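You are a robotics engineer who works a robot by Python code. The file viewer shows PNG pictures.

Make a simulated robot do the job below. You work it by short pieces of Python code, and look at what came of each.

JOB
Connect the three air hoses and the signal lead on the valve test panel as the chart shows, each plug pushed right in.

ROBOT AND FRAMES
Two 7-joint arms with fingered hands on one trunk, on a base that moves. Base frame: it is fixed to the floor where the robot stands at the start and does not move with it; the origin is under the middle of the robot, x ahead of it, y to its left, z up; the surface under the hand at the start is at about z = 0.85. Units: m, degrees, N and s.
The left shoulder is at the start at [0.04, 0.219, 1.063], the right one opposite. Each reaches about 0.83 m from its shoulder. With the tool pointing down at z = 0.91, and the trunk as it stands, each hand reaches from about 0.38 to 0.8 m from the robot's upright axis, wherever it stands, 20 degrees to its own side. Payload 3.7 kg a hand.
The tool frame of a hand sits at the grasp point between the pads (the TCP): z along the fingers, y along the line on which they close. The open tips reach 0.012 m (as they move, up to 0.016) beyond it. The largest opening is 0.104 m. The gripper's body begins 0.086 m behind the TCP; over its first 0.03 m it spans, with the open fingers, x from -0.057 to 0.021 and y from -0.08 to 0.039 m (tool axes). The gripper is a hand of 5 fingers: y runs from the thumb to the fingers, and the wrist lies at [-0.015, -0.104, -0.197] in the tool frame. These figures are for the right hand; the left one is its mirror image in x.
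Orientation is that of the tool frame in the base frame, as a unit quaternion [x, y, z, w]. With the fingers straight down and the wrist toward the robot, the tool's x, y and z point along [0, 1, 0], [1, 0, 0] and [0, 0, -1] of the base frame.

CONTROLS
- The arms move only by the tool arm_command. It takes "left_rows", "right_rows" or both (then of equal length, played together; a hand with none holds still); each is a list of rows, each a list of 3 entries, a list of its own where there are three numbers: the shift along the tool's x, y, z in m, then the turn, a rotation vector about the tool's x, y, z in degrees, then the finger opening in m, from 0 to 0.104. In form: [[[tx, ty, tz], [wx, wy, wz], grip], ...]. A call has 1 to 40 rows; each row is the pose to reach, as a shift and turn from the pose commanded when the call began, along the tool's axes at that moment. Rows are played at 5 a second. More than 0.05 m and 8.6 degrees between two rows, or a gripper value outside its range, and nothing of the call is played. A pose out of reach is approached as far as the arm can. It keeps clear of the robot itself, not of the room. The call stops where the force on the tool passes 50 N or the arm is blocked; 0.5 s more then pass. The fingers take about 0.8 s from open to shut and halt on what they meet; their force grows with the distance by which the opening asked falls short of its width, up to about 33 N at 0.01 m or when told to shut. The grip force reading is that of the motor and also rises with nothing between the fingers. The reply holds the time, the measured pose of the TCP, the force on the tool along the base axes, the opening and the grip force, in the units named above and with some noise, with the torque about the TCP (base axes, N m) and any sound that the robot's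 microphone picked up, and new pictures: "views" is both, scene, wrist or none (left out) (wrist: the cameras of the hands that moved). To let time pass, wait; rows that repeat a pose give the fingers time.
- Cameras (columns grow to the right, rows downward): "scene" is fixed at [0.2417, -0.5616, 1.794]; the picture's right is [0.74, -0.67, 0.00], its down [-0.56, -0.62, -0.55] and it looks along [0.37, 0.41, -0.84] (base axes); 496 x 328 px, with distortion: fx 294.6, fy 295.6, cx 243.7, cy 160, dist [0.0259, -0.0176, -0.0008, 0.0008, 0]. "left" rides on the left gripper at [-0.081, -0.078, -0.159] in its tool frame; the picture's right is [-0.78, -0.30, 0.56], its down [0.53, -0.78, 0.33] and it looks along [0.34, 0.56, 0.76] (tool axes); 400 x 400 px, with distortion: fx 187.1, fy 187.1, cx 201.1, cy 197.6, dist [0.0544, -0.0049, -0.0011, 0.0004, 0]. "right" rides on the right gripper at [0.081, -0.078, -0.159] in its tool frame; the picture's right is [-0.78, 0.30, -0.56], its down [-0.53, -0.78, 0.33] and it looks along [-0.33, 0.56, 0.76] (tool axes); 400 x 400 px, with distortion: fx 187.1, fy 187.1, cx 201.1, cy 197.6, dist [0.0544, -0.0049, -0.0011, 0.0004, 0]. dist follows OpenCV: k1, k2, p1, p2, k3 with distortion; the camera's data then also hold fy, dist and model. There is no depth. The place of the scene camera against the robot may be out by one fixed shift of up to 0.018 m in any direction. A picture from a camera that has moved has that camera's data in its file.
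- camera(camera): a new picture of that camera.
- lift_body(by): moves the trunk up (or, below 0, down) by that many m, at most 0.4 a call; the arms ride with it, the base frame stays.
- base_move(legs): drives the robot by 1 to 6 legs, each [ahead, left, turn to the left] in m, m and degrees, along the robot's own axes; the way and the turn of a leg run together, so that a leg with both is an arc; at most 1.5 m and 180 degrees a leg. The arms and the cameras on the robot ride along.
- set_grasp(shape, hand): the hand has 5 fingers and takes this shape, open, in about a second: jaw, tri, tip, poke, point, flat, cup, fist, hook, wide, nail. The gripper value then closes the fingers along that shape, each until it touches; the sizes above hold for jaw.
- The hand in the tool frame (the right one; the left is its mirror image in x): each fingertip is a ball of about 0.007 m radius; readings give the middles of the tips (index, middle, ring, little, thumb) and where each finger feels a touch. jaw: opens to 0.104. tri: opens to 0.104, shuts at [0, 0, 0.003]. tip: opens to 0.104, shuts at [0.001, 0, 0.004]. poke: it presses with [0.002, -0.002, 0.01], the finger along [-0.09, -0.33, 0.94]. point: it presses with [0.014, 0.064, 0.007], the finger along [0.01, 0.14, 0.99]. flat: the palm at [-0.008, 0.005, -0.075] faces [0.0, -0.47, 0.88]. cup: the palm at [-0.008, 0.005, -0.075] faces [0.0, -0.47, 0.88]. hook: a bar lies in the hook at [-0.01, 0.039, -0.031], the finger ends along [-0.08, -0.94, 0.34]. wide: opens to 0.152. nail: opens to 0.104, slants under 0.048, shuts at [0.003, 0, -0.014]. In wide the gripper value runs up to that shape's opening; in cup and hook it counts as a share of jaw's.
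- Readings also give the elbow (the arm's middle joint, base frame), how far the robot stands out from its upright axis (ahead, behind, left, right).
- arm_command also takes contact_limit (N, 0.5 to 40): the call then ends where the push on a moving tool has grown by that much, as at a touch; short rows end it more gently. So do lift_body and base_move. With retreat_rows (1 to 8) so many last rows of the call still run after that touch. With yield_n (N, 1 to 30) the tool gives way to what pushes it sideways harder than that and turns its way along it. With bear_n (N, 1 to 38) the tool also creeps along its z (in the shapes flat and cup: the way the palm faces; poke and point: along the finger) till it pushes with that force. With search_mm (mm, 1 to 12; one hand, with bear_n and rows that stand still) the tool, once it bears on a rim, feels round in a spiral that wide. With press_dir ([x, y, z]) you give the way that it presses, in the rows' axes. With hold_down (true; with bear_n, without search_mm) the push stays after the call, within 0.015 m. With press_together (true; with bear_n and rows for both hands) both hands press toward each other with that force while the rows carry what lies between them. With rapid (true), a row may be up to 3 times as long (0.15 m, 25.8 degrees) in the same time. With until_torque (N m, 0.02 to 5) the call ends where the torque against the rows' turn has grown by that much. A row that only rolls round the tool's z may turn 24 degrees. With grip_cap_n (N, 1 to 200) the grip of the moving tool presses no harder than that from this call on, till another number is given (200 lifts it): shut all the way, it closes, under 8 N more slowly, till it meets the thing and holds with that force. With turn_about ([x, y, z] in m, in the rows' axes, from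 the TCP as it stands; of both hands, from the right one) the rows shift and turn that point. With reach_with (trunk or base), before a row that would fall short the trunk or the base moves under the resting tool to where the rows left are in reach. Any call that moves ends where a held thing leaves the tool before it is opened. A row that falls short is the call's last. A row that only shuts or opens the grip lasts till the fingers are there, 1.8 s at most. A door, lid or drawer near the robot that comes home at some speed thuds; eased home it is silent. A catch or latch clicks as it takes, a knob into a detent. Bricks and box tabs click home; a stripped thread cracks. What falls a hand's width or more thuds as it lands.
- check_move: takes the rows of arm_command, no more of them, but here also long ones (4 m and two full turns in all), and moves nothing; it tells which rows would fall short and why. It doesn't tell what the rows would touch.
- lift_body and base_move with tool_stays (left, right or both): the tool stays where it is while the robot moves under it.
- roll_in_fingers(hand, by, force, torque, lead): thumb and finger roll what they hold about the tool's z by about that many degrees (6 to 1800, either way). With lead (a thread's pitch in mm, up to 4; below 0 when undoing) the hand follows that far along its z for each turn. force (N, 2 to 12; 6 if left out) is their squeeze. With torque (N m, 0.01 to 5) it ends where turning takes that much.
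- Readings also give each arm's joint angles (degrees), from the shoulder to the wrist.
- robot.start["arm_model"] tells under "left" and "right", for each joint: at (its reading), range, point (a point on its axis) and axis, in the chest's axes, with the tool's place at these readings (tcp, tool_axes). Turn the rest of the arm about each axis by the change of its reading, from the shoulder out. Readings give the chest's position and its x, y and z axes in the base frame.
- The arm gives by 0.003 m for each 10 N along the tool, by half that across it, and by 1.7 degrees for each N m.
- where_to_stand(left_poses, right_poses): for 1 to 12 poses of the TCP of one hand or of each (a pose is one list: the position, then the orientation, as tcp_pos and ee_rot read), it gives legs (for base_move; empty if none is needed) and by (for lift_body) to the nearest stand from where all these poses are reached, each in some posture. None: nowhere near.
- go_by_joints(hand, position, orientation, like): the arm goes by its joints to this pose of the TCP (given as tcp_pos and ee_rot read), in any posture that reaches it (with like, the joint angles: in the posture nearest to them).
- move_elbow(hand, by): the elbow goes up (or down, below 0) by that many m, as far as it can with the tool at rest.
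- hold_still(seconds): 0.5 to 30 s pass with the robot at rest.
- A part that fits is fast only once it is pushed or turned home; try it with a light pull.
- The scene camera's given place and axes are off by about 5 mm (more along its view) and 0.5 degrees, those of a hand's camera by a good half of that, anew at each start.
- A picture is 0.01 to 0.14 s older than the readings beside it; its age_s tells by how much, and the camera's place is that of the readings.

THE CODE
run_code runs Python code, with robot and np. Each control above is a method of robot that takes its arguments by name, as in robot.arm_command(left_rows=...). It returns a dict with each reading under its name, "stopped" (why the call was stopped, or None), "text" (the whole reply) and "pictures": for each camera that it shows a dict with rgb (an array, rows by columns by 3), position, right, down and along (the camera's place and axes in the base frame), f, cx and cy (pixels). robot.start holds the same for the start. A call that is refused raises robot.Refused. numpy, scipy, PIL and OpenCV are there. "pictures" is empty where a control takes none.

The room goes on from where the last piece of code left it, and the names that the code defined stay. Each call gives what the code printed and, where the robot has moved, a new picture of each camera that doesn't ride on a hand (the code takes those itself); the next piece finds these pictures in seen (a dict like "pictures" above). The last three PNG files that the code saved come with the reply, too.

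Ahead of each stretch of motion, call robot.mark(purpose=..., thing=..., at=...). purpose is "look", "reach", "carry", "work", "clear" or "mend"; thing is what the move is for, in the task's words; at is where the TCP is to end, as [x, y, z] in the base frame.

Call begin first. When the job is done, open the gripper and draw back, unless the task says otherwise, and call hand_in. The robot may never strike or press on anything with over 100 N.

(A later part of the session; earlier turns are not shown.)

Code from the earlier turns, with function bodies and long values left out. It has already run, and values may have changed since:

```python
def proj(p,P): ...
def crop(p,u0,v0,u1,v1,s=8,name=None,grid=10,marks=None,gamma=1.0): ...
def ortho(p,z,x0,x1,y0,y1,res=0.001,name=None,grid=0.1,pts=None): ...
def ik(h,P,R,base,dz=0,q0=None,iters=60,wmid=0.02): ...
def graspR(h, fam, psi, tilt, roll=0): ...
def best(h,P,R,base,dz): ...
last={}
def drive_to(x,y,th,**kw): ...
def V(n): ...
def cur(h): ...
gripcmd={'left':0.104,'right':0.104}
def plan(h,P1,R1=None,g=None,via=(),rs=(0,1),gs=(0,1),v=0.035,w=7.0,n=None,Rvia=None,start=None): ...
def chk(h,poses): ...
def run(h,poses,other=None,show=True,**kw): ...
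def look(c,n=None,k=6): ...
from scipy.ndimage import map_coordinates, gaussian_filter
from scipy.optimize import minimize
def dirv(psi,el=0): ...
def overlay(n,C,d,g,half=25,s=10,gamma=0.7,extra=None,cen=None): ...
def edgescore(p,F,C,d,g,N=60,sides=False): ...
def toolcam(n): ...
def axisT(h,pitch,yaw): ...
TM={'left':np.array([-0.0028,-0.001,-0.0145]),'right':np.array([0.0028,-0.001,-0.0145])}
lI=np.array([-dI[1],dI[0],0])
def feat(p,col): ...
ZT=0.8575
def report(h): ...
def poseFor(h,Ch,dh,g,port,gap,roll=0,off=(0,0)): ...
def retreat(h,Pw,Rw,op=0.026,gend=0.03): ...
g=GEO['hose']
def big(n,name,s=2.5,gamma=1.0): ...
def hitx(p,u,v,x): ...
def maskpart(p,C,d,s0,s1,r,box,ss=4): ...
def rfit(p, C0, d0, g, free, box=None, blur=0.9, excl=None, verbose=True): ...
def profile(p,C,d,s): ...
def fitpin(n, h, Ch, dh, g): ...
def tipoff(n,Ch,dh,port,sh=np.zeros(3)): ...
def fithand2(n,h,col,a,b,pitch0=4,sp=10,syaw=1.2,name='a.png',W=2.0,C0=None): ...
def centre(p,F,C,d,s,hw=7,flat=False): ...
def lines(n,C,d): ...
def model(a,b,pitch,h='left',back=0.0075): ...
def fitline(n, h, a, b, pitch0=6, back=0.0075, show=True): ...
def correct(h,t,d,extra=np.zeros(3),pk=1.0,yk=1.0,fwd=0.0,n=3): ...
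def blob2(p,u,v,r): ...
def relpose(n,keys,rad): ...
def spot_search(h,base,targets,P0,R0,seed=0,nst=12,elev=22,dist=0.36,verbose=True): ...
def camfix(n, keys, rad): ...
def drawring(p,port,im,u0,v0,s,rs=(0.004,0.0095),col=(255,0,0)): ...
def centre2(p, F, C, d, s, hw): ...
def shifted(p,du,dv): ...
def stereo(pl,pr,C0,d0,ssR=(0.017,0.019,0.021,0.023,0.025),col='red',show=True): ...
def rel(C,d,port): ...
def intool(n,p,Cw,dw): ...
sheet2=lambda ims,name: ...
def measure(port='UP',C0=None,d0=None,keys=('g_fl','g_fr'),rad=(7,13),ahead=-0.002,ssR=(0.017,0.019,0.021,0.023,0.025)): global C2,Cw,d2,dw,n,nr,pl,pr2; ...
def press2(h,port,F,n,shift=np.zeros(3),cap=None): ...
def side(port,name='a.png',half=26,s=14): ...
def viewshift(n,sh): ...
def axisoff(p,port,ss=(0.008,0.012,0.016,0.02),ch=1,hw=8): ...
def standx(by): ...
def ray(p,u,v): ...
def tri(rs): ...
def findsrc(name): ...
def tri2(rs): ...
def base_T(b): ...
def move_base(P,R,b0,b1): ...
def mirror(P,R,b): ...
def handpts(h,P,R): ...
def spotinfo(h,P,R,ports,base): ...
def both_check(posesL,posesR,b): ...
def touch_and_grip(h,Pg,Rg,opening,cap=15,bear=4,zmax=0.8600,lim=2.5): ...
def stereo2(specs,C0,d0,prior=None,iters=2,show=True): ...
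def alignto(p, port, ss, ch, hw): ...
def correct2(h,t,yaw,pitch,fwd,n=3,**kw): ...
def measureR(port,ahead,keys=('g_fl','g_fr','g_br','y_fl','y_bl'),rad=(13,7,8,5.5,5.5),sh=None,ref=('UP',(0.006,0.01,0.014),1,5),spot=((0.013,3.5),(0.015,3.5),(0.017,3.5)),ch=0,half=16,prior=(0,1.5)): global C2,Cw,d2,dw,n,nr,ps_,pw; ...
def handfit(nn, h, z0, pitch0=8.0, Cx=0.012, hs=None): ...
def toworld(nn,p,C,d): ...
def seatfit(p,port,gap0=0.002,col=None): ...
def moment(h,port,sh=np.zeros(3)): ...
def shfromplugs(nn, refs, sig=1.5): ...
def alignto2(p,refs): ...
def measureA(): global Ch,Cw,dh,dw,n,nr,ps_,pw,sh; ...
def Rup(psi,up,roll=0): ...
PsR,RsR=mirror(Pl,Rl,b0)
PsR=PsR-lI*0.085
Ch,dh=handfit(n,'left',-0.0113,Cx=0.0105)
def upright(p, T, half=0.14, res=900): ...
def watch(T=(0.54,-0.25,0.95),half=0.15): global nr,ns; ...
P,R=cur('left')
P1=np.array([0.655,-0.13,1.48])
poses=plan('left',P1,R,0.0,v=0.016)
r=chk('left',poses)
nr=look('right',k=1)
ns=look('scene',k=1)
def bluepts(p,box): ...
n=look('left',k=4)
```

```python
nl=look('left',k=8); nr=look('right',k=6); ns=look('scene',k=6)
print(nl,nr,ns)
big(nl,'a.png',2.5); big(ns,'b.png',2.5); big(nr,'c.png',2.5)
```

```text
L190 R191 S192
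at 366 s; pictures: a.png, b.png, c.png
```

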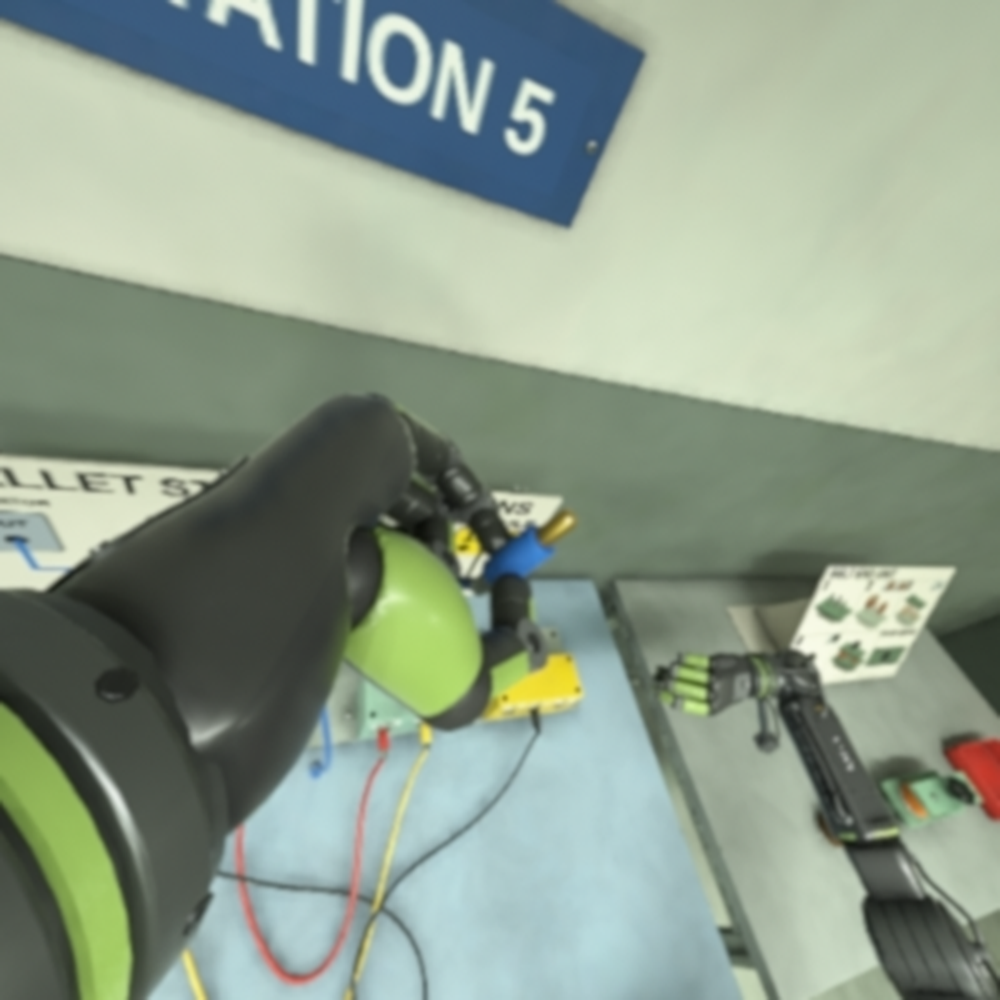

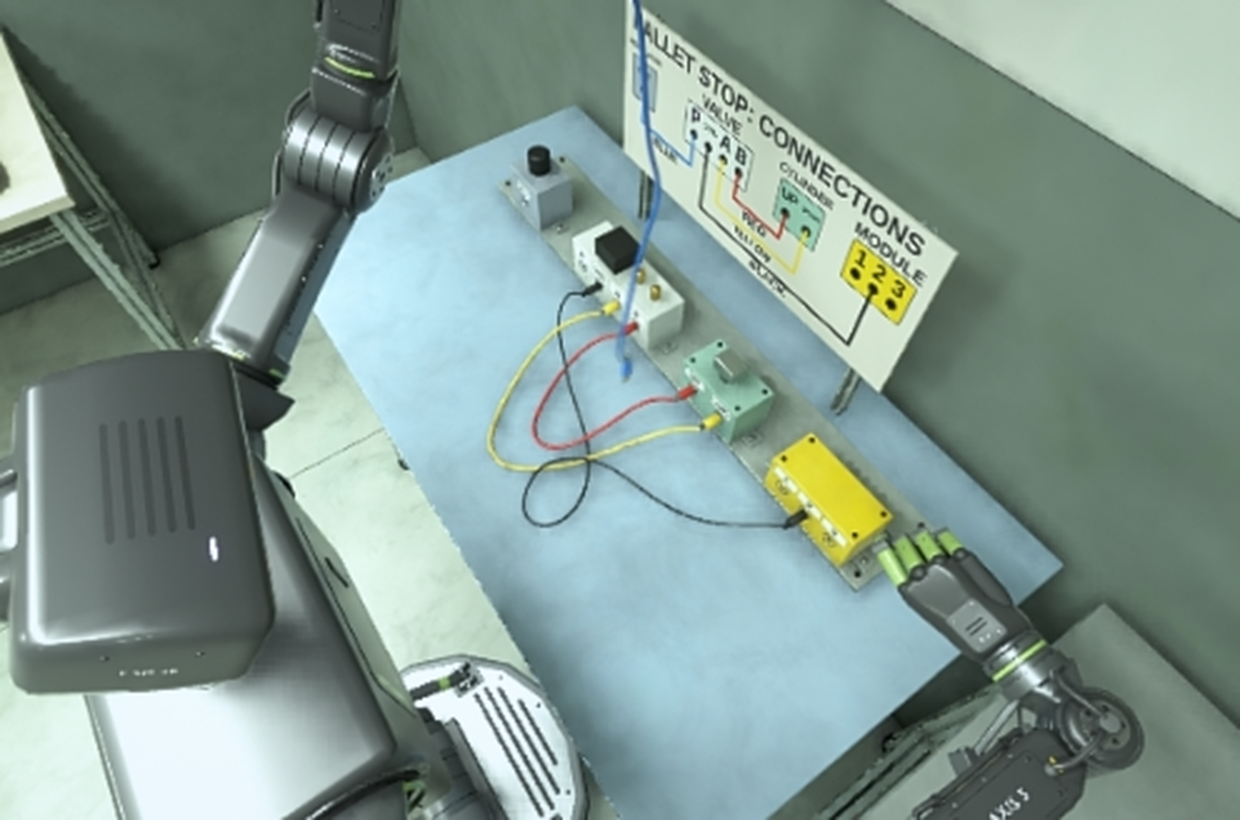

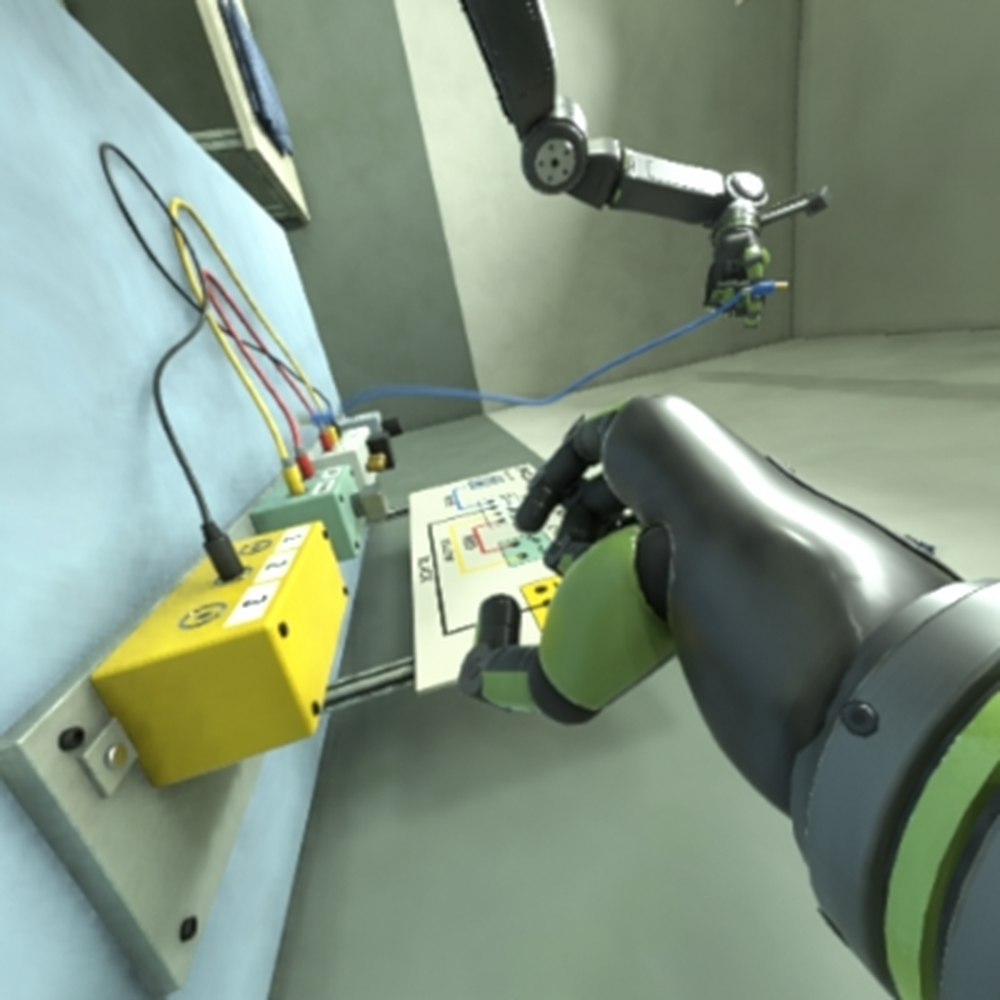

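```python
pl=V(nl); pr=V(nr)
a_=crop(pl,180,190,245,255,11,None,grid=10,gamma=0.8); b_=crop(pr,275,90,325,140,14,None,grid=10,gamma=0.8)
sheet2([a_,b_],'a.png')
print(cur('left')); report('left')
P,R=cur('left')
Cn=np.array([-0.0105,-0.001,-0.0113]); dn=axisT('left',8,0)
sheet2([overlay(pl,P+R@Cn,R@dn,g,half=32,s=11),overlay(pr,P+R@Cn,R@dn,g,half=25,s=14)],'b.png')
```

```text
(array([ 0.6549, -0.1285,  1.4811]), array([[ 0.0142,  0.9995, -0.0271],
       [ 0.5427, -0.0305, -0.8394],
       [-0.8398, -0.0027, -0.5429]]))
left tcp [0.6549, -0.1285, 1.4811] F [-1.1  1.  -0.9] w 0.0072 gf 6.7 touch [[-0.0033, 0.005, -0.0125], None, None, None, [-0.0038, -0.0076, -0.0132]] tips [-0.003, 0.0103, -0.0131] [-0.003, -0.0135, -0.0145] q [112.1, 31.2, -30.2, 57.3, 80.4, -96.5, 58.4] stop None []
at 366 s; pictures: a.png, b.png
```

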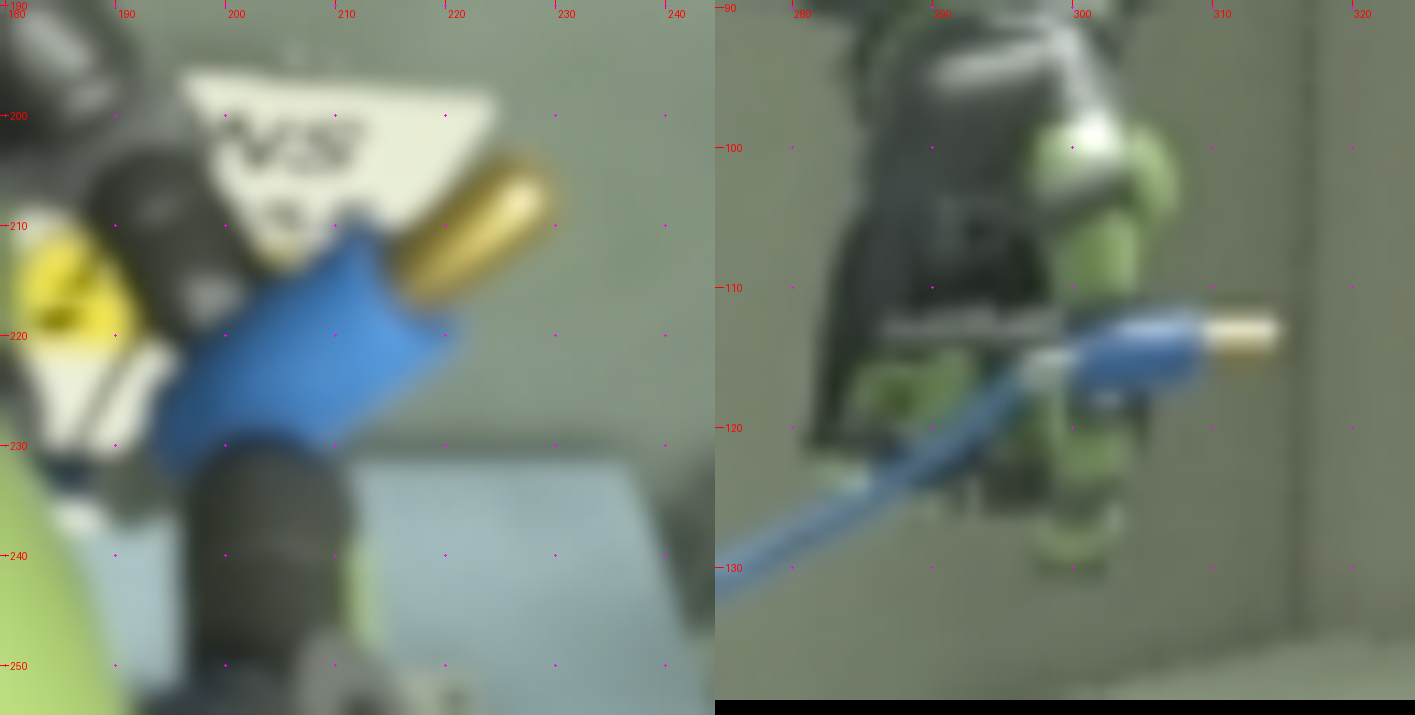

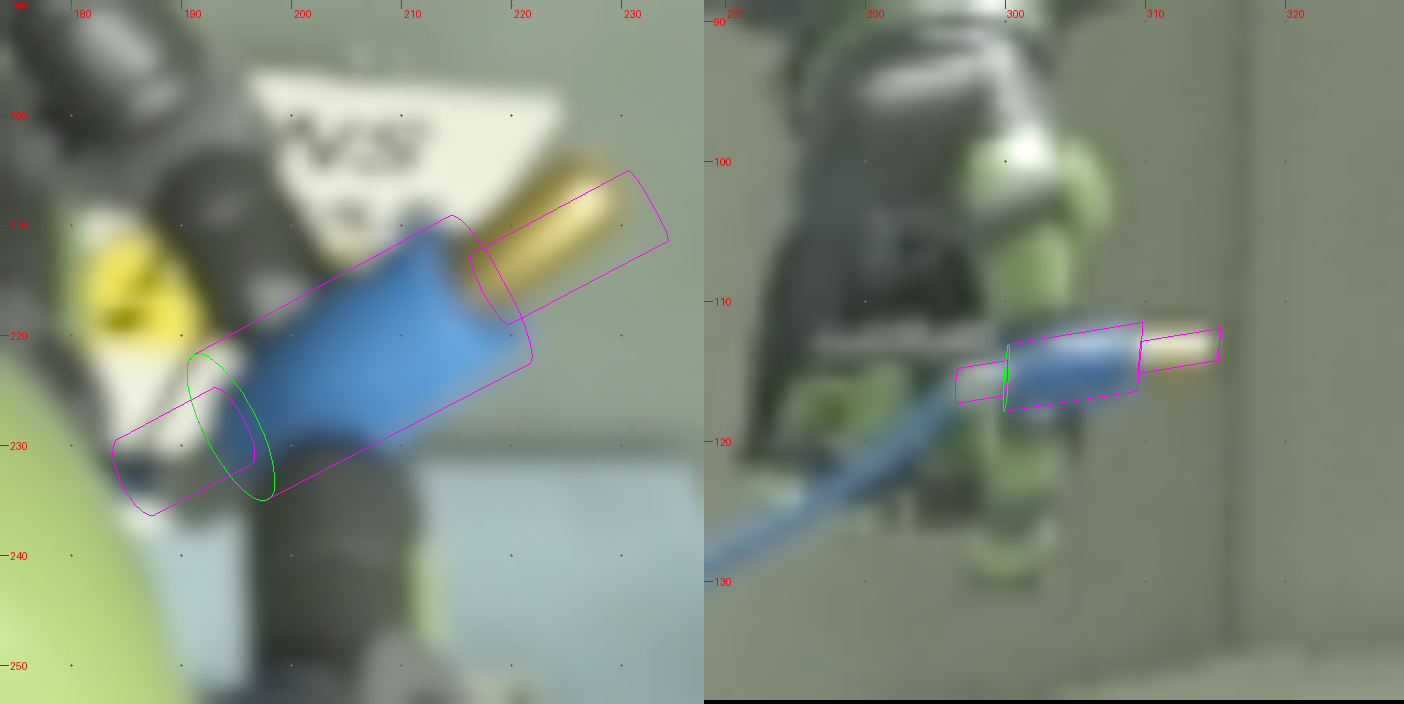

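```python
pt=toolcam(nl)
Ff=gaussian_filter(feat(pt,'blue'),0.4)
obs={0.028:(228.0,206.6),0.0:(206.3,222.2),-0.018:(191.0,233.5)}
for pit in [8,0,-8,-15,-22,-30]:
    def un(x):
        d=axisT('left',pit,x[0]); Q=np.array([-0.0035,-0.0013+x[1]*1e-3,-0.0128+x[2]*1e-3]); return Q+d*(0.007+x[3]*1e-3),d
    f=lambda x:-edgescore(pt,Ff,*un(x),g)+1e-3*np.sum(x**2)
    s=minimize(f,np.zeros(4),method='Nelder-Mead',options=dict(initial_simplex=np.vstack([np.zeros(4),np.eye(4)*1.5]),xatol=0.02,fatol=0.01))
    C,d=un(s.x); print(pit,np.round(s.x,1),round(-s.fun,1),C,np.round(proj(pt,np.array([C+d*0.028,C-d*0.018])),1).tolist())
    globals()['ov%d'%abs(pit)]=overlay(pt,C,d,g,half=28,s=8)
sheet2([ov8,ov15,ov22],'a.png')
```

```text
8 [-4.   6.2 10.3 -4.5] 19.4 [-0.006   0.0048 -0.0021] [[231.1, 209.9], [190.7, 228.0]]
0 [ 7.5  5.1 12.3 -5.2] 26.0 [-0.0053  0.0041 -0.0005] [[227.7, 205.4], [193.7, 232.8]]
-8 [ 3.   3.8 10.  -3.9] 26.4 [-0.0066  0.0026 -0.0032] [[227.0, 205.8], [194.5, 232.1]]
-15 [-2.1  1.8  6.8 -1.9] 26.4 [-0.0085  0.0003 -0.0074] [[226.4, 207.0], [195.3, 231.4]]
-22 [-5.  -0.4  3.2  0.4] 25.6 [-0.0104 -0.0024 -0.0123] [[224.4, 207.7], [196.1, 231.1]]
-30 [-10.   -2.7  -0.6   5. ] 23.6 [-0.0137 -0.0061 -0.0193] [[222.7, 209.5], [197.6, 229.9]]
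at 366 s; pictures: a.png
```

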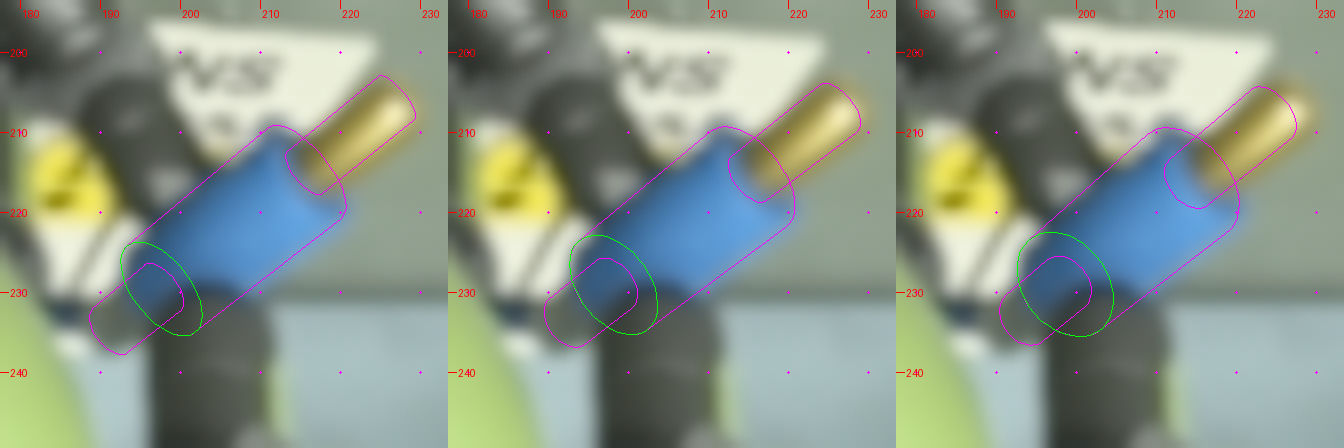

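```python
ps=V(ns)
a_=crop(ps,235,125,265,160,18,None,grid=5,gamma=0.8); b_=crop(pr,110,145,150,185,16,None,grid=5,gamma=0.8); c_=crop(pl,110,280,145,320,16,None,grid=5,gamma=0.8)
sheet2([a_,b_,c_],'a.png')
b0=(0.1576,0.2338,-7.9)
print('normal spotter at b0'); spotinfo('right',PsR,RsR,['OUT','P'],b0)
for by in [0.10,0.16]:
    b1=(standx(by),by,-7.9); P1,R1=move_base(PsR,RsR,b0,b1)
    for dl in [0,0.08,0.14]:
        print('base',np.round(b1,3),'dl',dl); spotinfo('right',P1+lI*dl,R1,['OUT','P'],b1)
print(cur('right'))
```

```text
normal spotter at b0
OUT px 82 85 d 0.55 el 15 az 11
P px 61 119 d 0.37 el 21 az 18
TCP [ 0.797 -0.131  1.05 ] cam [ 0.622 -0.215  1.036] max fwd 0.081 min z over panel 1.017 min z 1.006
q [ 80.  46. -85.  46.  -5.  59.  44.] e 0.000 m 44 elbow [ 0.37 -0.23  1.14] wrist [ 0.65 -0.29  1.1 ]
base [ 0.142  0.1   -7.9  ] dl 0
OUT px 90 71 d 0.67 el 12 az 9
P px 77 91 d 0.50 el 16 az 12
TCP [ 0.781 -0.265  1.05 ] cam [ 0.606 -0.349  1.036] max fwd 0.084 min z over panel 1.017 min z 1.006
q [ 80.  46. -85.  46.  -5.  59.  44.] e 0.000 m 44 elbow [ 0.35 -0.36  1.14] wrist [ 0.64 -0.43  1.1 ]
base [ 0.142  0.1   -7.9  ] dl 0.08
OUT px 85 78 d 0.60 el 13 az 10
P px 68 105 d 0.42 el 19 az 15
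TCP [ 0.792 -0.186  1.05 ] cam [ 0.617 -0.269  1.036] max fwd 0.084 min z over panel 1.017 min z 1.006
q [ 80.  45. -88.  59.  -3.  44.  43.] e 0.000 m 57 elbow [ 0.36 -0.36  1.14] wrist [ 0.65 -0.35  1.1 ]
base [ 0.142  0.1   -7.9  ] dl 0.14
OUT px 81 85 d 0.54 el 15 az 11
P px 60 118 d 0.37 el 22 az 17
TCP [ 0.8   -0.126  1.05 ] cam [ 0.625 -0.21   1.036] max fwd 0.084 min z over panel 1.017 min z 1.006
q [ 71.  40. -69.  65. -27.  37.  57.] e 0.000 m 63 elbow [ 0.37 -0.34  1.1 ] wrist [ 0.65 -0.29  1.1 ]
base [ 0.15  0.16 -7.9 ] dl 0
OUT px 86 76 d 0.62 el 13 az 10
P px 71 101 d 0.44 el 18 az 14
TCP [ 0.79  -0.205  1.05 ] cam [ 0.614 -0.289  1.036] max fwd 0.084 min z over panel 1.017 min z 1.006
q [ 80.  46. -85.  46.  -5.  59.  44.] e 0.000 m 44 elbow [ 0.36 -0.3   1.14] wrist [ 0.64 -0.37  1.1 ]
base [ 0.15  0.16 -7.9 ] dl 0.08
OUT px 81 85 d 0.54 el 15 az 11
P px 59 119 d 0.37 el 22 az 17
TCP [ 0.801 -0.126  1.05 ] cam [ 0.625 -0.209  1.036] max fwd 0.084 min z over panel 1.017 min z 1.006
q [ 80.  45. -88.  59.  -3.  44.  43.] e 0.000 m 57 elbow [ 0.36 -0.3   1.14] wrist [ 0.65 -0.29  1.1 ]
base [ 0.15  0.16 -7.9 ] dl 0.14
OUT px 75 93 d 0.48 el 16 az 13
P px 48 137 d 0.32 el 26 az 21
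TCP [ 0.809 -0.066  1.05 ] cam [ 0.634 -0.15   1.036] max fwd 0.084 min z over panel 1.017 min z 1.006
q [ 71.  40. -69.  65. -27.  37.  57.] e 0.000 m 63 elbow [ 0.37 -0.28  1.1 ] wrist [ 0.66 -0.23  1.1 ]
(array([ 0.6687, -0.5442,  1.0493]), array([[-0.7512, -0.3837,  0.5371],
       [ 0.0993,  0.7387,  0.6666],
       [-0.6525,  0.5541, -0.5169]]))
at 366 s; pictures: a.png
```

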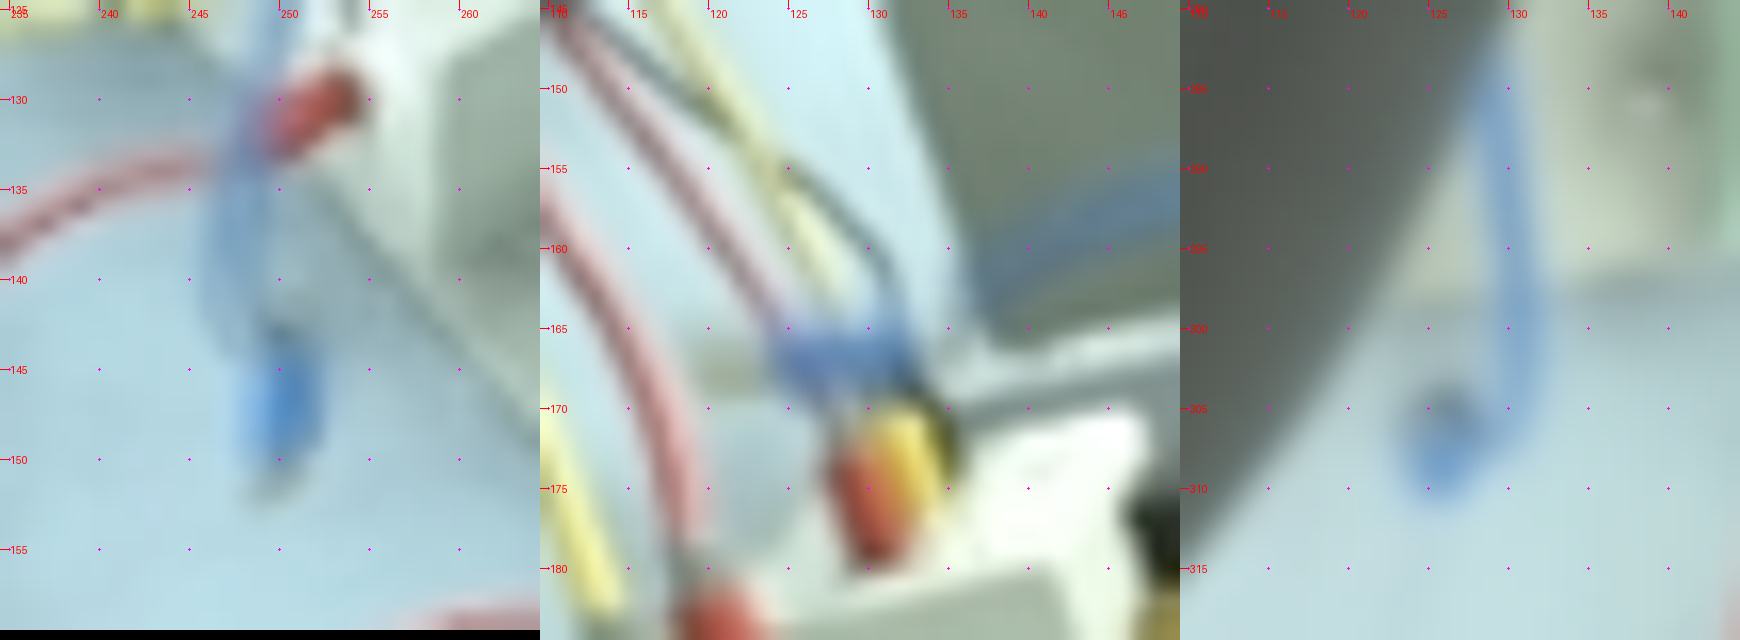

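```python
Pa=tri([(ps,250,147),(pr,128,167),(pl,126,309)]); print(Pa)
ortho(ps,0.853,0.36,0.90,-0.30,0.52,res=0.0008,name='a.png',grid=0.05)
tr=[]
for i in range(10):
    p=V(look('right',n='tmp',k=1)); F=p['rgb'].astype(float); B=F[...,2]-0.5*(F[...,0]+F[...,1])
    sub=gaussian_filter(B,1.0)[120:200,105:140]; v,u=np.unravel_index(np.argmax(sub),sub.shape); tr.append((u+105,v+120))
print(tr)
```

```text
(array([ 0.6911, -0.102 ,  0.911 ]), [array([ 2.17, -2.65]), array([-1.43,  0.21]), array([0.18, 4.07])])
[(np.int64(124), np.int64(149)), (np.int64(124), np.int64(148)), (np.int64(124), np.int64(147)), (np.int64(123), np.int64(146)), (np.int64(123), np.int64(146)), (np.int64(124), np.int64(146)), (np.int64(124), np.int64(146)), (np.int64(124), np.int64(146)), (np.int64(124), np.int64(146)), (np.int64(124), np.int64(146))]
at 369 s; pictures: a.png
```

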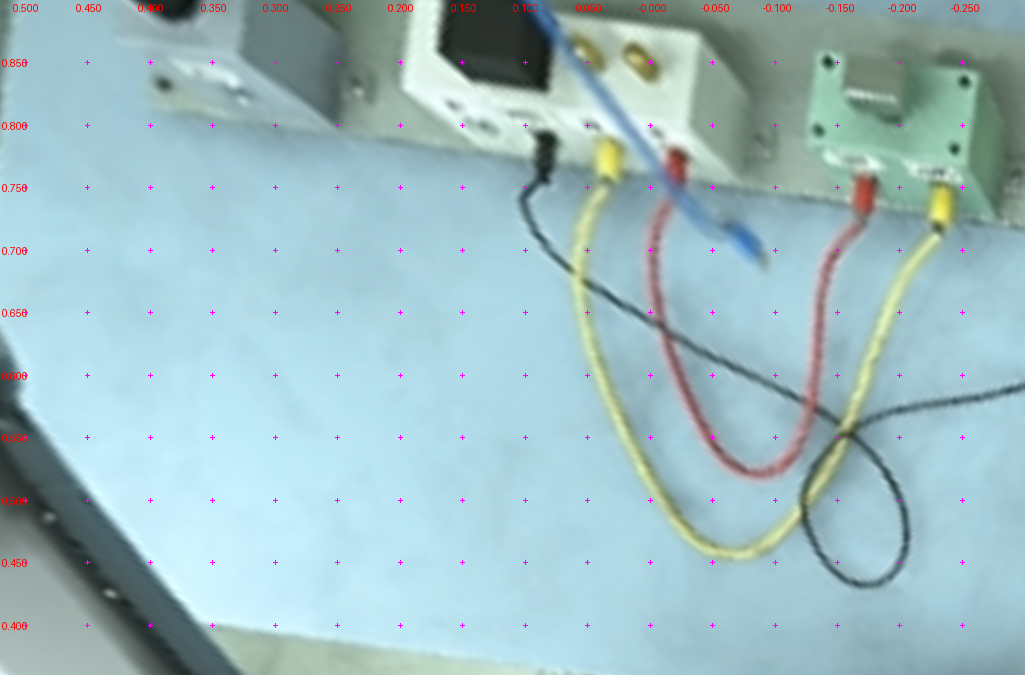

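```python
Cb=np.array([-0.0103,-0.001,-0.0135]); db=axisT('left',-12,0)
PO,RO=poseFor('left',Cb,db,g,'OUT',0.0); PP,RP=poseFor('left',Cn,dn,g,'P',0.0,roll=12)
print(PO,PP)
for by in [-0.02,0.04,0.10,0.16]:
    b1=(standx(by),by,-7.9); print('base',np.round(b1,3))
    for nm,(P_,R_) in {'OUT':(PO,RO),'P':(PP,RP),'pick':(np.array([0.62,0.17,0.845]),graspR('left','I',-40,9))}.items():
        q,e,m,pts=best('left',P_,R_,b1,0.118); print('  ',nm,np.round(q),'e %.3f m %.0f'%(e,m),'elbow',np.round(pts[3],2),'wrist',np.round(pts[5],2))
    P1,R1=move_base(PsR,RsR,b0,b1)
    for dl in [0.14,0.22,0.28]:
        q,e,m,pts=best('right',P1+lI*dl,R1,b1,0.118); print('   R dl',dl,'TCP',np.round(P1+lI*dl,3),np.round(q),'e %.3f m %.0f'%(e,m),'elbow',np.round(pts[3],2),'wrist',np.round(pts[5],2))
print(np.round(handpts('left',PO,RO)[0],3)); print(np.round(handpts('left',PP,RP)[0],3))
```

```text
[0.7709 0.2881 0.8881] [0.75   0.1063 0.887 ]
base [ 0.125 -0.02  -7.9  ]
   OUT [  85.   21. -108.   32. -110.   94.  -81.] e 0.000 m 21 elbow [0.51 0.25 1.15] wrist [0.78 0.18 1.08]
   P [  89.    8. -118.   56. -112.   99.  -38.] e 0.000 m 16 elbow [0.51 0.18 1.17] wrist [ 0.69 -0.03  1.05]
   pick [  84.   47. -111.  115. -139.   89.  -41.] e 0.000 m 25 elbow [0.45 0.38 1.15] wrist [0.52 0.12 1.04]
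   R dl 0.14 TCP [ 0.784 -0.246  1.05 ] [ 71.  40. -69.  65. -27.  37.  57.] e 0.000 m 63 elbow [ 0.35 -0.46  1.1 ] wrist [ 0.64 -0.41  1.1 ]
   R dl 0.22 TCP [ 0.795 -0.167  1.05 ] [ 73.  33. -73.  68. -29.  27.  61.] e 0.000 m 56 elbow [ 0.37 -0.43  1.11] wrist [ 0.65 -0.33  1.1 ]
   R dl 0.28 TCP [ 0.803 -0.108  1.05 ] [ 75.  27. -77.  67. -29.  20.  62.] e 0.000 m 50 elbow [ 0.4  -0.4   1.11] wrist [ 0.66 -0.27  1.1 ]
base [ 0.133  0.04  -7.9  ]
   OUT [  86.   17. -110.   36. -107.   97.  -75.] e 0.000 m 18 elbow [0.52 0.28 1.15] wrist [0.78 0.18 1.08]
   P [  87.   -2. -117.   46. -111.  101.  -39.] e 0.000 m 14 elbow [0.51 0.18 1.16] wrist [ 0.69 -0.03  1.05]
   pick [  89.   35. -117.  113. -132.   90.  -32.] e 0.000 m 25 elbow [0.49 0.38 1.17] wrist [0.52 0.12 1.04]
   R dl 0.14 TCP [ 0.792 -0.186  1.05 ] [ 71.  40. -69.  65. -27.  37.  57.] e 0.000 m 63 elbow [ 0.36 -0.4   1.1 ] wrist [ 0.65 -0.35  1.1 ]
   R dl 0.22 TCP [ 0.803 -0.107  1.05 ] [ 73.  33. -73.  68. -29.  27.  61.] e 0.000 m 56 elbow [ 0.38 -0.37  1.11] wrist [ 0.66 -0.27  1.1 ]
   R dl 0.28 TCP [ 0.811 -0.048  1.05 ] [ 75.  27. -77.  67. -29.  20.  62.] e 0.000 m 50 elbow [ 0.4  -0.34  1.11] wrist [ 0.67 -0.21  1.1 ]
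base [ 0.142  0.1   -7.9  ]
   OUT [  86.   10. -110.   34. -105.  100.  -70.] e 0.000 m 15 elbow [0.53 0.31 1.15] wrist [0.78 0.18 1.08]
   P [  82.  -15. -113.   28. -115.  103.  -45.] e 0.000 m 8 elbow [0.49 0.17 1.13] wrist [ 0.69 -0.03  1.05]
   pick [  91.   23. -120.  108. -125.   90.  -25.] e 0.000 m 25 elbow [0.52 0.38 1.18] wrist [0.52 0.12 1.04]
   R dl 0.14 TCP [ 0.8   -0.126  1.05 ] [ 71.  40. -69.  65. -27.  37.  57.] e 0.000 m 63 elbow [ 0.37 -0.34  1.1 ] wrist [ 0.65 -0.29  1.1 ]
   R dl 0.22 TCP [ 0.811 -0.047  1.05 ] [ 73.  33. -73.  68. -29.  27.  61.] e 0.000 m 56 elbow [ 0.39 -0.31  1.11] wrist [ 0.67 -0.21  1.1 ]
   R dl 0.28 TCP [0.82  0.012 1.05 ] [ 75.  27. -77.  67. -29.  20.  62.] e 0.000 m 50 elbow [ 0.41 -0.28  1.11] wrist [ 0.67 -0.15  1.1 ]
base [ 0.15  0.16 -7.9 ]
   OUT [  85.    1. -109.   26. -105.  102.  -70.] e 0.000 m 13 elbow [0.53 0.32 1.14] wrist [0.78 0.18 1.08]
   P [  83.  -19. -113.   29. -115.  107.  -41.] e 0.036 m 4 elbow [0.49 0.21 1.14] wrist [ 0.66 -0.01  1.06]
   pick [  92.   11. -120.  101. -119.   90.  -22.] e 0.000 m 25 elbow [0.54 0.37 1.18] wrist [0.52 0.12 1.04]
   R dl 0.14 TCP [ 0.809 -0.066  1.05 ] [ 71.  40. -69.  65. -27.  37.  57.] e 0.000 m 63 elbow [ 0.37 -0.28  1.1 ] wrist [ 0.66 -0.23  1.1 ]
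   R dl 0.22 TCP [0.82  0.013 1.05 ] [ 73.  33. -73.  68. -29.  27.  61.] e 0.000 m 56 elbow [ 0.4  -0.25  1.11] wrist [ 0.67 -0.15  1.1 ]
   R dl 0.28 TCP [0.828 0.072 1.05 ] [ 75.  27. -77.  67. -29.  20.  62.] e 0.000 m 50 elbow [ 0.42 -0.22  1.11] wrist [ 0.68 -0.09  1.1 ]
[[0.733 0.233 1.026]
 [0.713 0.236 0.93 ]
 [0.749 0.352 1.026]
 [0.729 0.354 0.93 ]
 [0.813 0.222 1.009]
 [0.792 0.225 0.912]
 [0.829 0.341 1.009]
 [0.809 0.344 0.912]
 [0.768 0.258 0.893]
 [0.776 0.318 0.893]
 [0.783 0.182 1.084]
 [0.872 0.195 1.027]]
[[ 0.664  0.034  0.992]
 [ 0.68   0.052  0.896]
 [ 0.68   0.15   1.017]
 [ 0.696  0.168  0.921]
 [ 0.744  0.02   1.003]
 [ 0.76   0.039  0.907]
 [ 0.76   0.137  1.028]
 [ 0.776  0.155  0.932]
 [ 0.745  0.076  0.886]
 [ 0.753  0.134  0.898]
 [ 0.689 -0.028  1.054]
 [ 0.793 -0.012  1.036]]
at 369 s; pictures: none, as the robot has not moved
```

```python
from scipy.interpolate import CubicSpline
def spath(keys,gr=0.0,v=0.035,w=7.0,n=None):
    K=np.array(keys,float); d=np.maximum(np.linalg.norm(np.diff(K[:,:3],axis=0),axis=1)/v,np.linalg.norm(np.diff(K[:,3:5],axis=0),axis=1)/w)
    t=np.r_[0,np.cumsum(d)]; cs=CubicSpline(t,K,bc_type='natural')
    n=n or int(np.ceil(t[-1]+2.2)); wts=np.ones(n); wts[[0,-1]]=0.35; wts[[1,-2]]=0.75
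    return [(cs(s)[:3],Rup(*cs(s)[3:5]),gr) for s in np.cumsum(wts)/wts.sum()*t[-1]]
def ikpath(h,poses,b,q=None,every=2):
    q=np.array(last[h+'_joint angles']) if q is None else q
    for i,(P_,R_,_) in enumerate(poses):
        q,e,m,pts=ik(h,P_,R_,b,0.118,q,iters=25)
        if i%every==0 or i==len(poses)-1: print(i,np.round(P_,3),np.round(q),'e %.3f m %.0f'%(e,m),'elbow',np.round(pts[3],2))
    return q
bnow=tuple(last['robot x, y, heading']); b1=(standx(0.0),0.0,-7.9)
for z,psi in [(1.525,-82),(1.515,-85),(1.51,-90)]:
    m1=plan('left',np.array([0.605,-0.115,z]),Rup(psi,48),0.0,n=8); chk('left',m1)
m1=plan('left',np.array([0.605,-0.115,1.52]),Rup(-84,48),0.0,n=8)
q1=ikpath('left',m1,bnow,every=4)
P0,R0=move_base(m1[-1][0],m1[-1][1],bnow,b1); print(P0)
Rg=graspR('left','I',-10,9); cset=np.array([0.70,0.30]); Pg=np.r_[cset,ZT]-0.0065*dirv(-10)-Rg@TM['left']; print(Pg)
keys=[(*P0,-84,48),(0.66,0.145,1.445,-82,45),(0.59,0.21,1.33,-68,36),(0.545,0.30,1.20,-48,24),(0.575,0.345,1.06,-28,12),(0.655,0.32,0.93,-14,3),(*(Pg+[0,0,0.02]),-10,0)]
lay=spath(keys,v=0.035); print(len(lay)); ikpath('left',lay,b1,q1)
```

```text
8 rows: every row is in reach
left fingertips at the last pose, as now bent (base frame): [[0.613, -0.106, 1.535], [0.594, -0.063, 1.55], [0.591, -0.049, 1.54], [0.589, -0.039, 1.532], [0.589, -0.107, 1.535]]
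8 rows: every row is in reach
left fingertips at the last pose, as now bent (base frame): [[0.614, -0.107, 1.525], [0.597, -0.063, 1.54], [0.595, -0.048, 1.53], [0.593, -0.039, 1.522], [0.59, -0.107, 1.525]]
8 rows: every row is in reach
left fingertips at the last pose, as now bent (base frame): [[0.614, -0.108, 1.52], [0.602, -0.062, 1.535], [0.601, -0.048, 1.525], [0.6, -0.038, 1.517], [0.59, -0.105, 1.52]]
0 [ 0.652 -0.128  1.483] [117.  33. -41.  54.  88. -92.  58.] e 0.000 m 23 elbow [0.42 0.09 1.32]
4 [ 0.622 -0.12   1.507] [126.  39. -56.  60.  97. -88.  66.] e 0.000 m 27 elbow [0.39 0.12 1.34]
7 [ 0.605 -0.115  1.52 ] [130.  40. -59.  61.  97. -89.  70.] e 0.000 m 26 elbow [0.38 0.12 1.35]
[0.6364 0.1367 1.52  ]
[0.6933 0.3022 0.8427]
25
0 [0.642 0.137 1.509] [129.  41. -59.  64.  97. -88.  70.] e 0.000 m 27 elbow [0.41 0.38 1.34]
2 [0.66  0.143 1.453] [122.  47. -61.  74.  96. -84.  72.] e 0.000 m 31 elbow [0.41 0.41 1.31]
4 [0.644 0.164 1.397] [119.  56. -63.  90.  94. -82.  79.] e 0.000 m 33 elbow [0.39 0.44 1.28]
6 [0.604 0.197 1.348] [120.  67. -65. 106.  92. -86.  87.] e 0.000 m 29 elbow [0.35 0.48 1.26]
8 [0.569 0.234 1.298] [120.  76. -65. 118.  90. -91.  93.] e 0.000 m 24 elbow [0.31 0.5  1.23]
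10 [0.55  0.272 1.246] [115.  84. -64. 127.  87. -95.  97.] e 0.000 m 17 elbow [0.28 0.52 1.21]
12 [0.545 0.306 1.189] [105.  91. -62. 134.  80. -96. 101.] e 0.000 m 10 elbow [0.25 0.53 1.19]
14 [0.553 0.332 1.126] [ 91.  93. -61. 137.  69. -96. 108.] e 0.000 m 7 elbow [0.24 0.53 1.19]
16 [0.573 0.345 1.063] [  81.   87.  -66.  135.   58. -100.  117.] e 0.000 m 9 elbow [0.27 0.52 1.18]
18 [0.605 0.341 1.005] [  80.   77.  -77.  127.   50. -103.  126.] e 0.000 m 12 elbow [0.33 0.5  1.17]
20 [0.642 0.326 0.95 ] [  80.   66.  -86.  115.   48. -102.  132.] e 0.000 m 13 elbow [0.38 0.47 1.16]
22 [0.676 0.31  0.894] [  75.   56.  -88.  101.   46. -100.  134.] e 0.000 m 15 elbow [0.42 0.44 1.13]
24 [0.693 0.302 0.863] [ 71.  51. -86.  92.  44. -99. 134.] e 0.000 m 16 elbow [0.43 0.42 1.11]
at 371 s; pictures: scene
```

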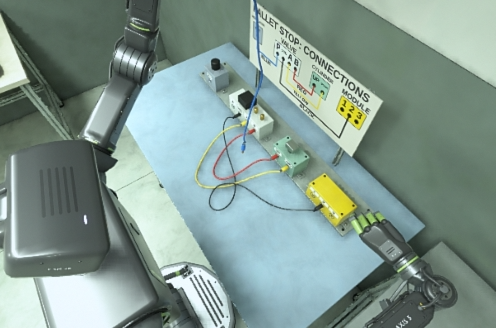

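```python
robot.mark(purpose="carry",thing="blue hose, to the regulator OUT port",at=[0.636,0.137,1.52])
r=run('left',m1,show=False); report('left')
r=drive_to(*b1); print(last['robot x, y, heading']); report('left')
nl=look('left',k=1); nr=look('right',k=1); ns=look('scene',k=1)
big(nl,'a.png',2); big(ns,'b.png',2.5); big(nr,'c.png',2)
```

```text
left tcp [0.605, -0.1154, 1.5172] F [ 0.2  0.4 -0.7] w 0.0071 gf 6.6 touch [[-0.003, 0.0047, -0.012], None, None, None, [-0.0021, -0.0082, -0.0144]] tips [-0.003, 0.0103, -0.0131] [-0.0029, -0.0143, -0.0148] q [118.3, 34.0, -32.6, 64.8, 79.2, -101.3, 70.4] stop None []
t 375.9 stopped: None
  left [0.6382, 0.1338, 1.5187] F [0.4, 0.2, 0.2] T [-0.02, 0.02, -0.01] w 0.0071 gf 6.9 q [118.3, 33.9, -32.5, 64.7, 79.2, -101.3, 70.4]
  right [0.6972, -0.2951, 1.0502] F [0.2, 0.4, 0.2] T [0.0, -0.03, 0.0] w 0.0287 gf 0.0 q [65.5, 37.2, -46.6, 44.7, -38.0, 88.1, 53.6]
  >> left_touch: [[-0.003, 0.0048, -0.0125], -, -, -, [-0.0024, -0.0078, -0.0137]]
[0.1265, -0.0075, -8.2]
left tcp [0.6382, 0.1338, 1.5187] F [0.4 0.3 0.2] w 0.0071 gf 6.9 touch [[-0.003, 0.0048, -0.0125], None, None, None, [-0.0024, -0.0078, -0.0137]] tips [-0.003, 0.0103, -0.0131] [-0.0029, -0.0143, -0.0148] q [118.3, 33.9, -32.5, 64.7, 79.2, -101.3, 70.4] stop None []
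at 376 s; pictures: scene, a.png, b.png, c.png
```

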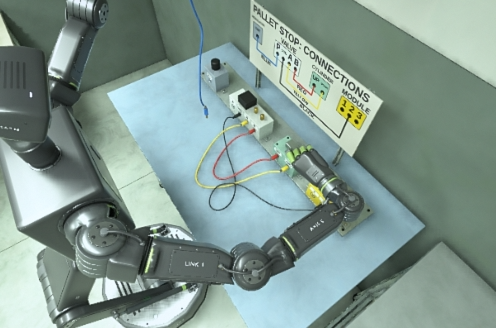

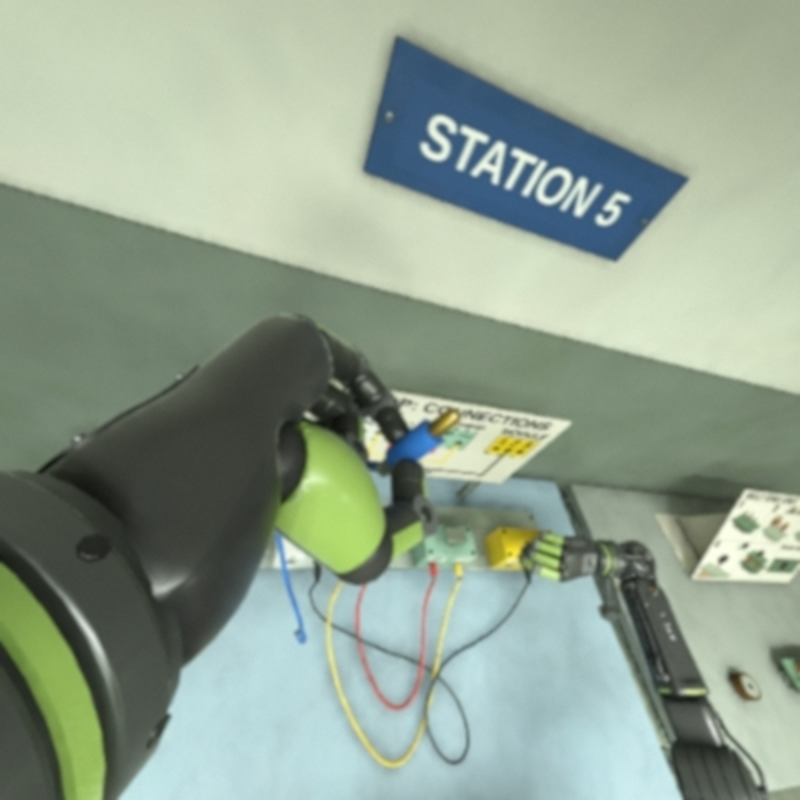

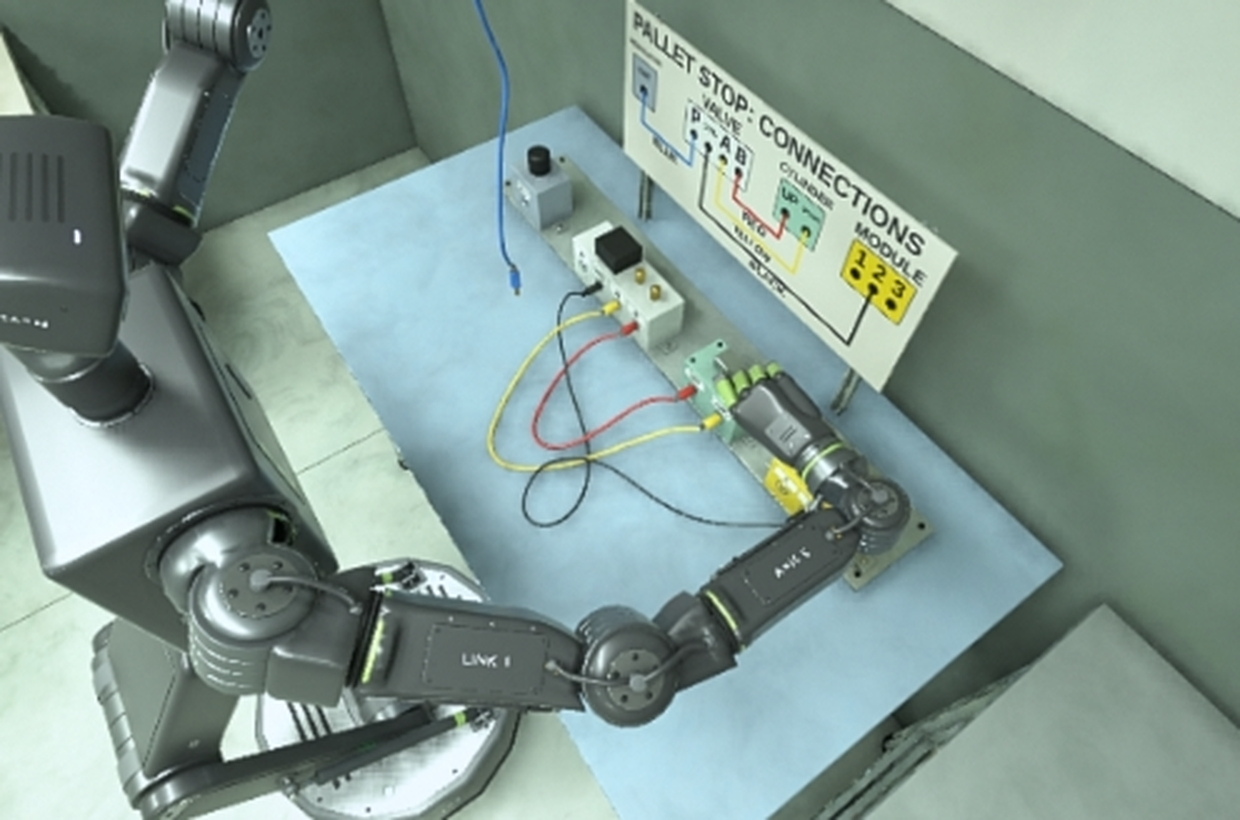

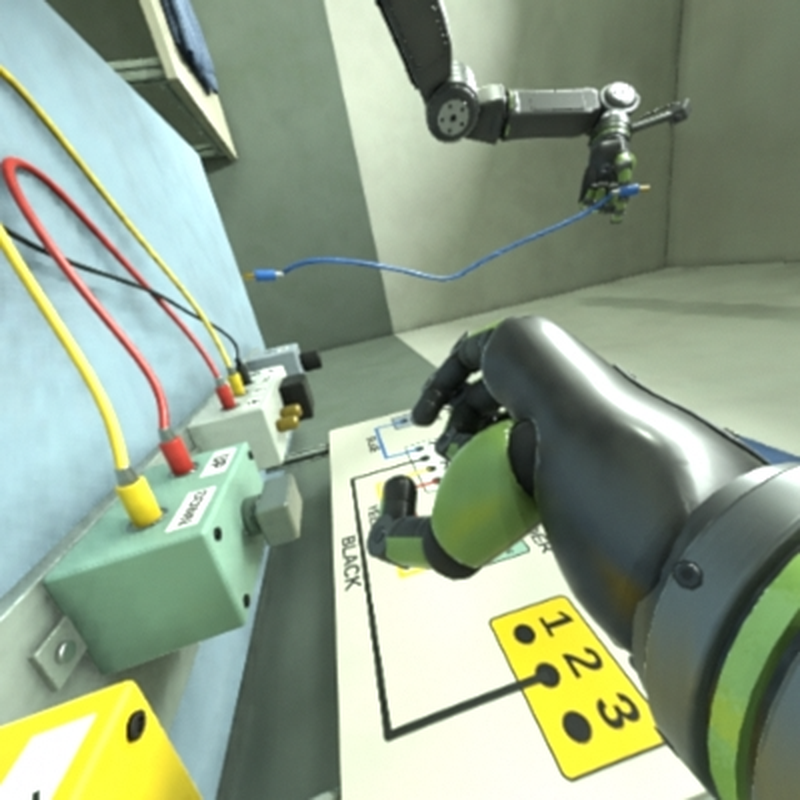

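```python
import time
def bluepk(p,box,sig=1.2):
    F=p['rgb'].astype(float); B=(F[...,2]-F[...,0])/(F.sum(-1)+30); u0,v0,u1,v1=box
    sub=gaussian_filter(B,sig)[v0:v1,u0:u1]; v,u=np.unravel_index(np.argmax(sub),sub.shape); return u+u0,v+v0
for i in range(8):
    a1=V(look('scene',n='tmp',k=1)); a2=V(look('right',n='tmp2',k=1))
    u1=bluepk(a1,(180,90,235,135)); u2=bluepk(a2,(110,105,150,170))
    X,res=tri([(a1,*u1),(a2,*u2)]); print(np.round(X,3),np.round(res[0],1)); time.sleep(0.12)
bnow=tuple(last['robot x, y, heading']); P0,R0=cur('left')
keys=[(*P0,-84,48),(0.665,0.145,1.43,-80,44),(0.60,0.21,1.315,-66,34),(0.565,0.295,1.19,-46,22),(0.59,0.34,1.055,-27,11),(0.66,0.32,0.93,-14,3),(*(Pg+[0,0,0.022]),-10,0)]
lay=spath(keys,v=0.033); chk('left',lay)
P1,R1=move_base(PsR,RsR,b0,bnow); PsO=P1+lI*0.28; RsO=R1
rp=plan('right',PsO,RsO,gripcmd['right'],n=len(lay),via=[(cur('right')[0]+PsO)/2+[-0.01,0,0.01]])
spotinfo('right',PsO,RsO,['OUT','P'],bnow); both_check(lay,rp,bnow)
```

```text
[0.635 0.151 0.956] [ 0. -0.]
[0.637 0.199 0.957] [ 0.1 -0.1]
[0.644 0.217 0.958] [-0.3  0.3]
[0.648 0.204 0.954] [-0.3  0.3]
[0.647 0.163 0.954] [-0.1  0.1]
[0.643 0.119 0.957] [-0.2  0.2]
[0.637 0.118 0.957] [-0.2  0.2]
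[0.634 0.145 0.955] [-0.1  0.1]
26 rows: every row is in reach
left fingertips at the last pose, as now bent (base frame): [[0.697, 0.309, 0.878], [0.676, 0.299, 0.921], [0.659, 0.301, 0.926], [0.646, 0.302, 0.928], [0.691, 0.285, 0.88]]
OUT px 78 88 d 0.51 el 15 az 12
P px 55 127 d 0.34 el 23 az 19
TCP [ 0.802 -0.098  1.05 ] cam [ 0.627 -0.181  1.036] max fwd 0.081 min z over panel 1.017 min z 1.006
q [ 75.  27. -77.  68. -29.  20.  63.] e 0.000 m 50 elbow [ 0.4  -0.39  1.11] wrist [ 0.66 -0.26  1.1 ]
26 every row is in reach
gap 0.23; L low over panel 9.000, fwd -0.022; R low 1.017, fwd 0.081
at 380 s; pictures: scene
```

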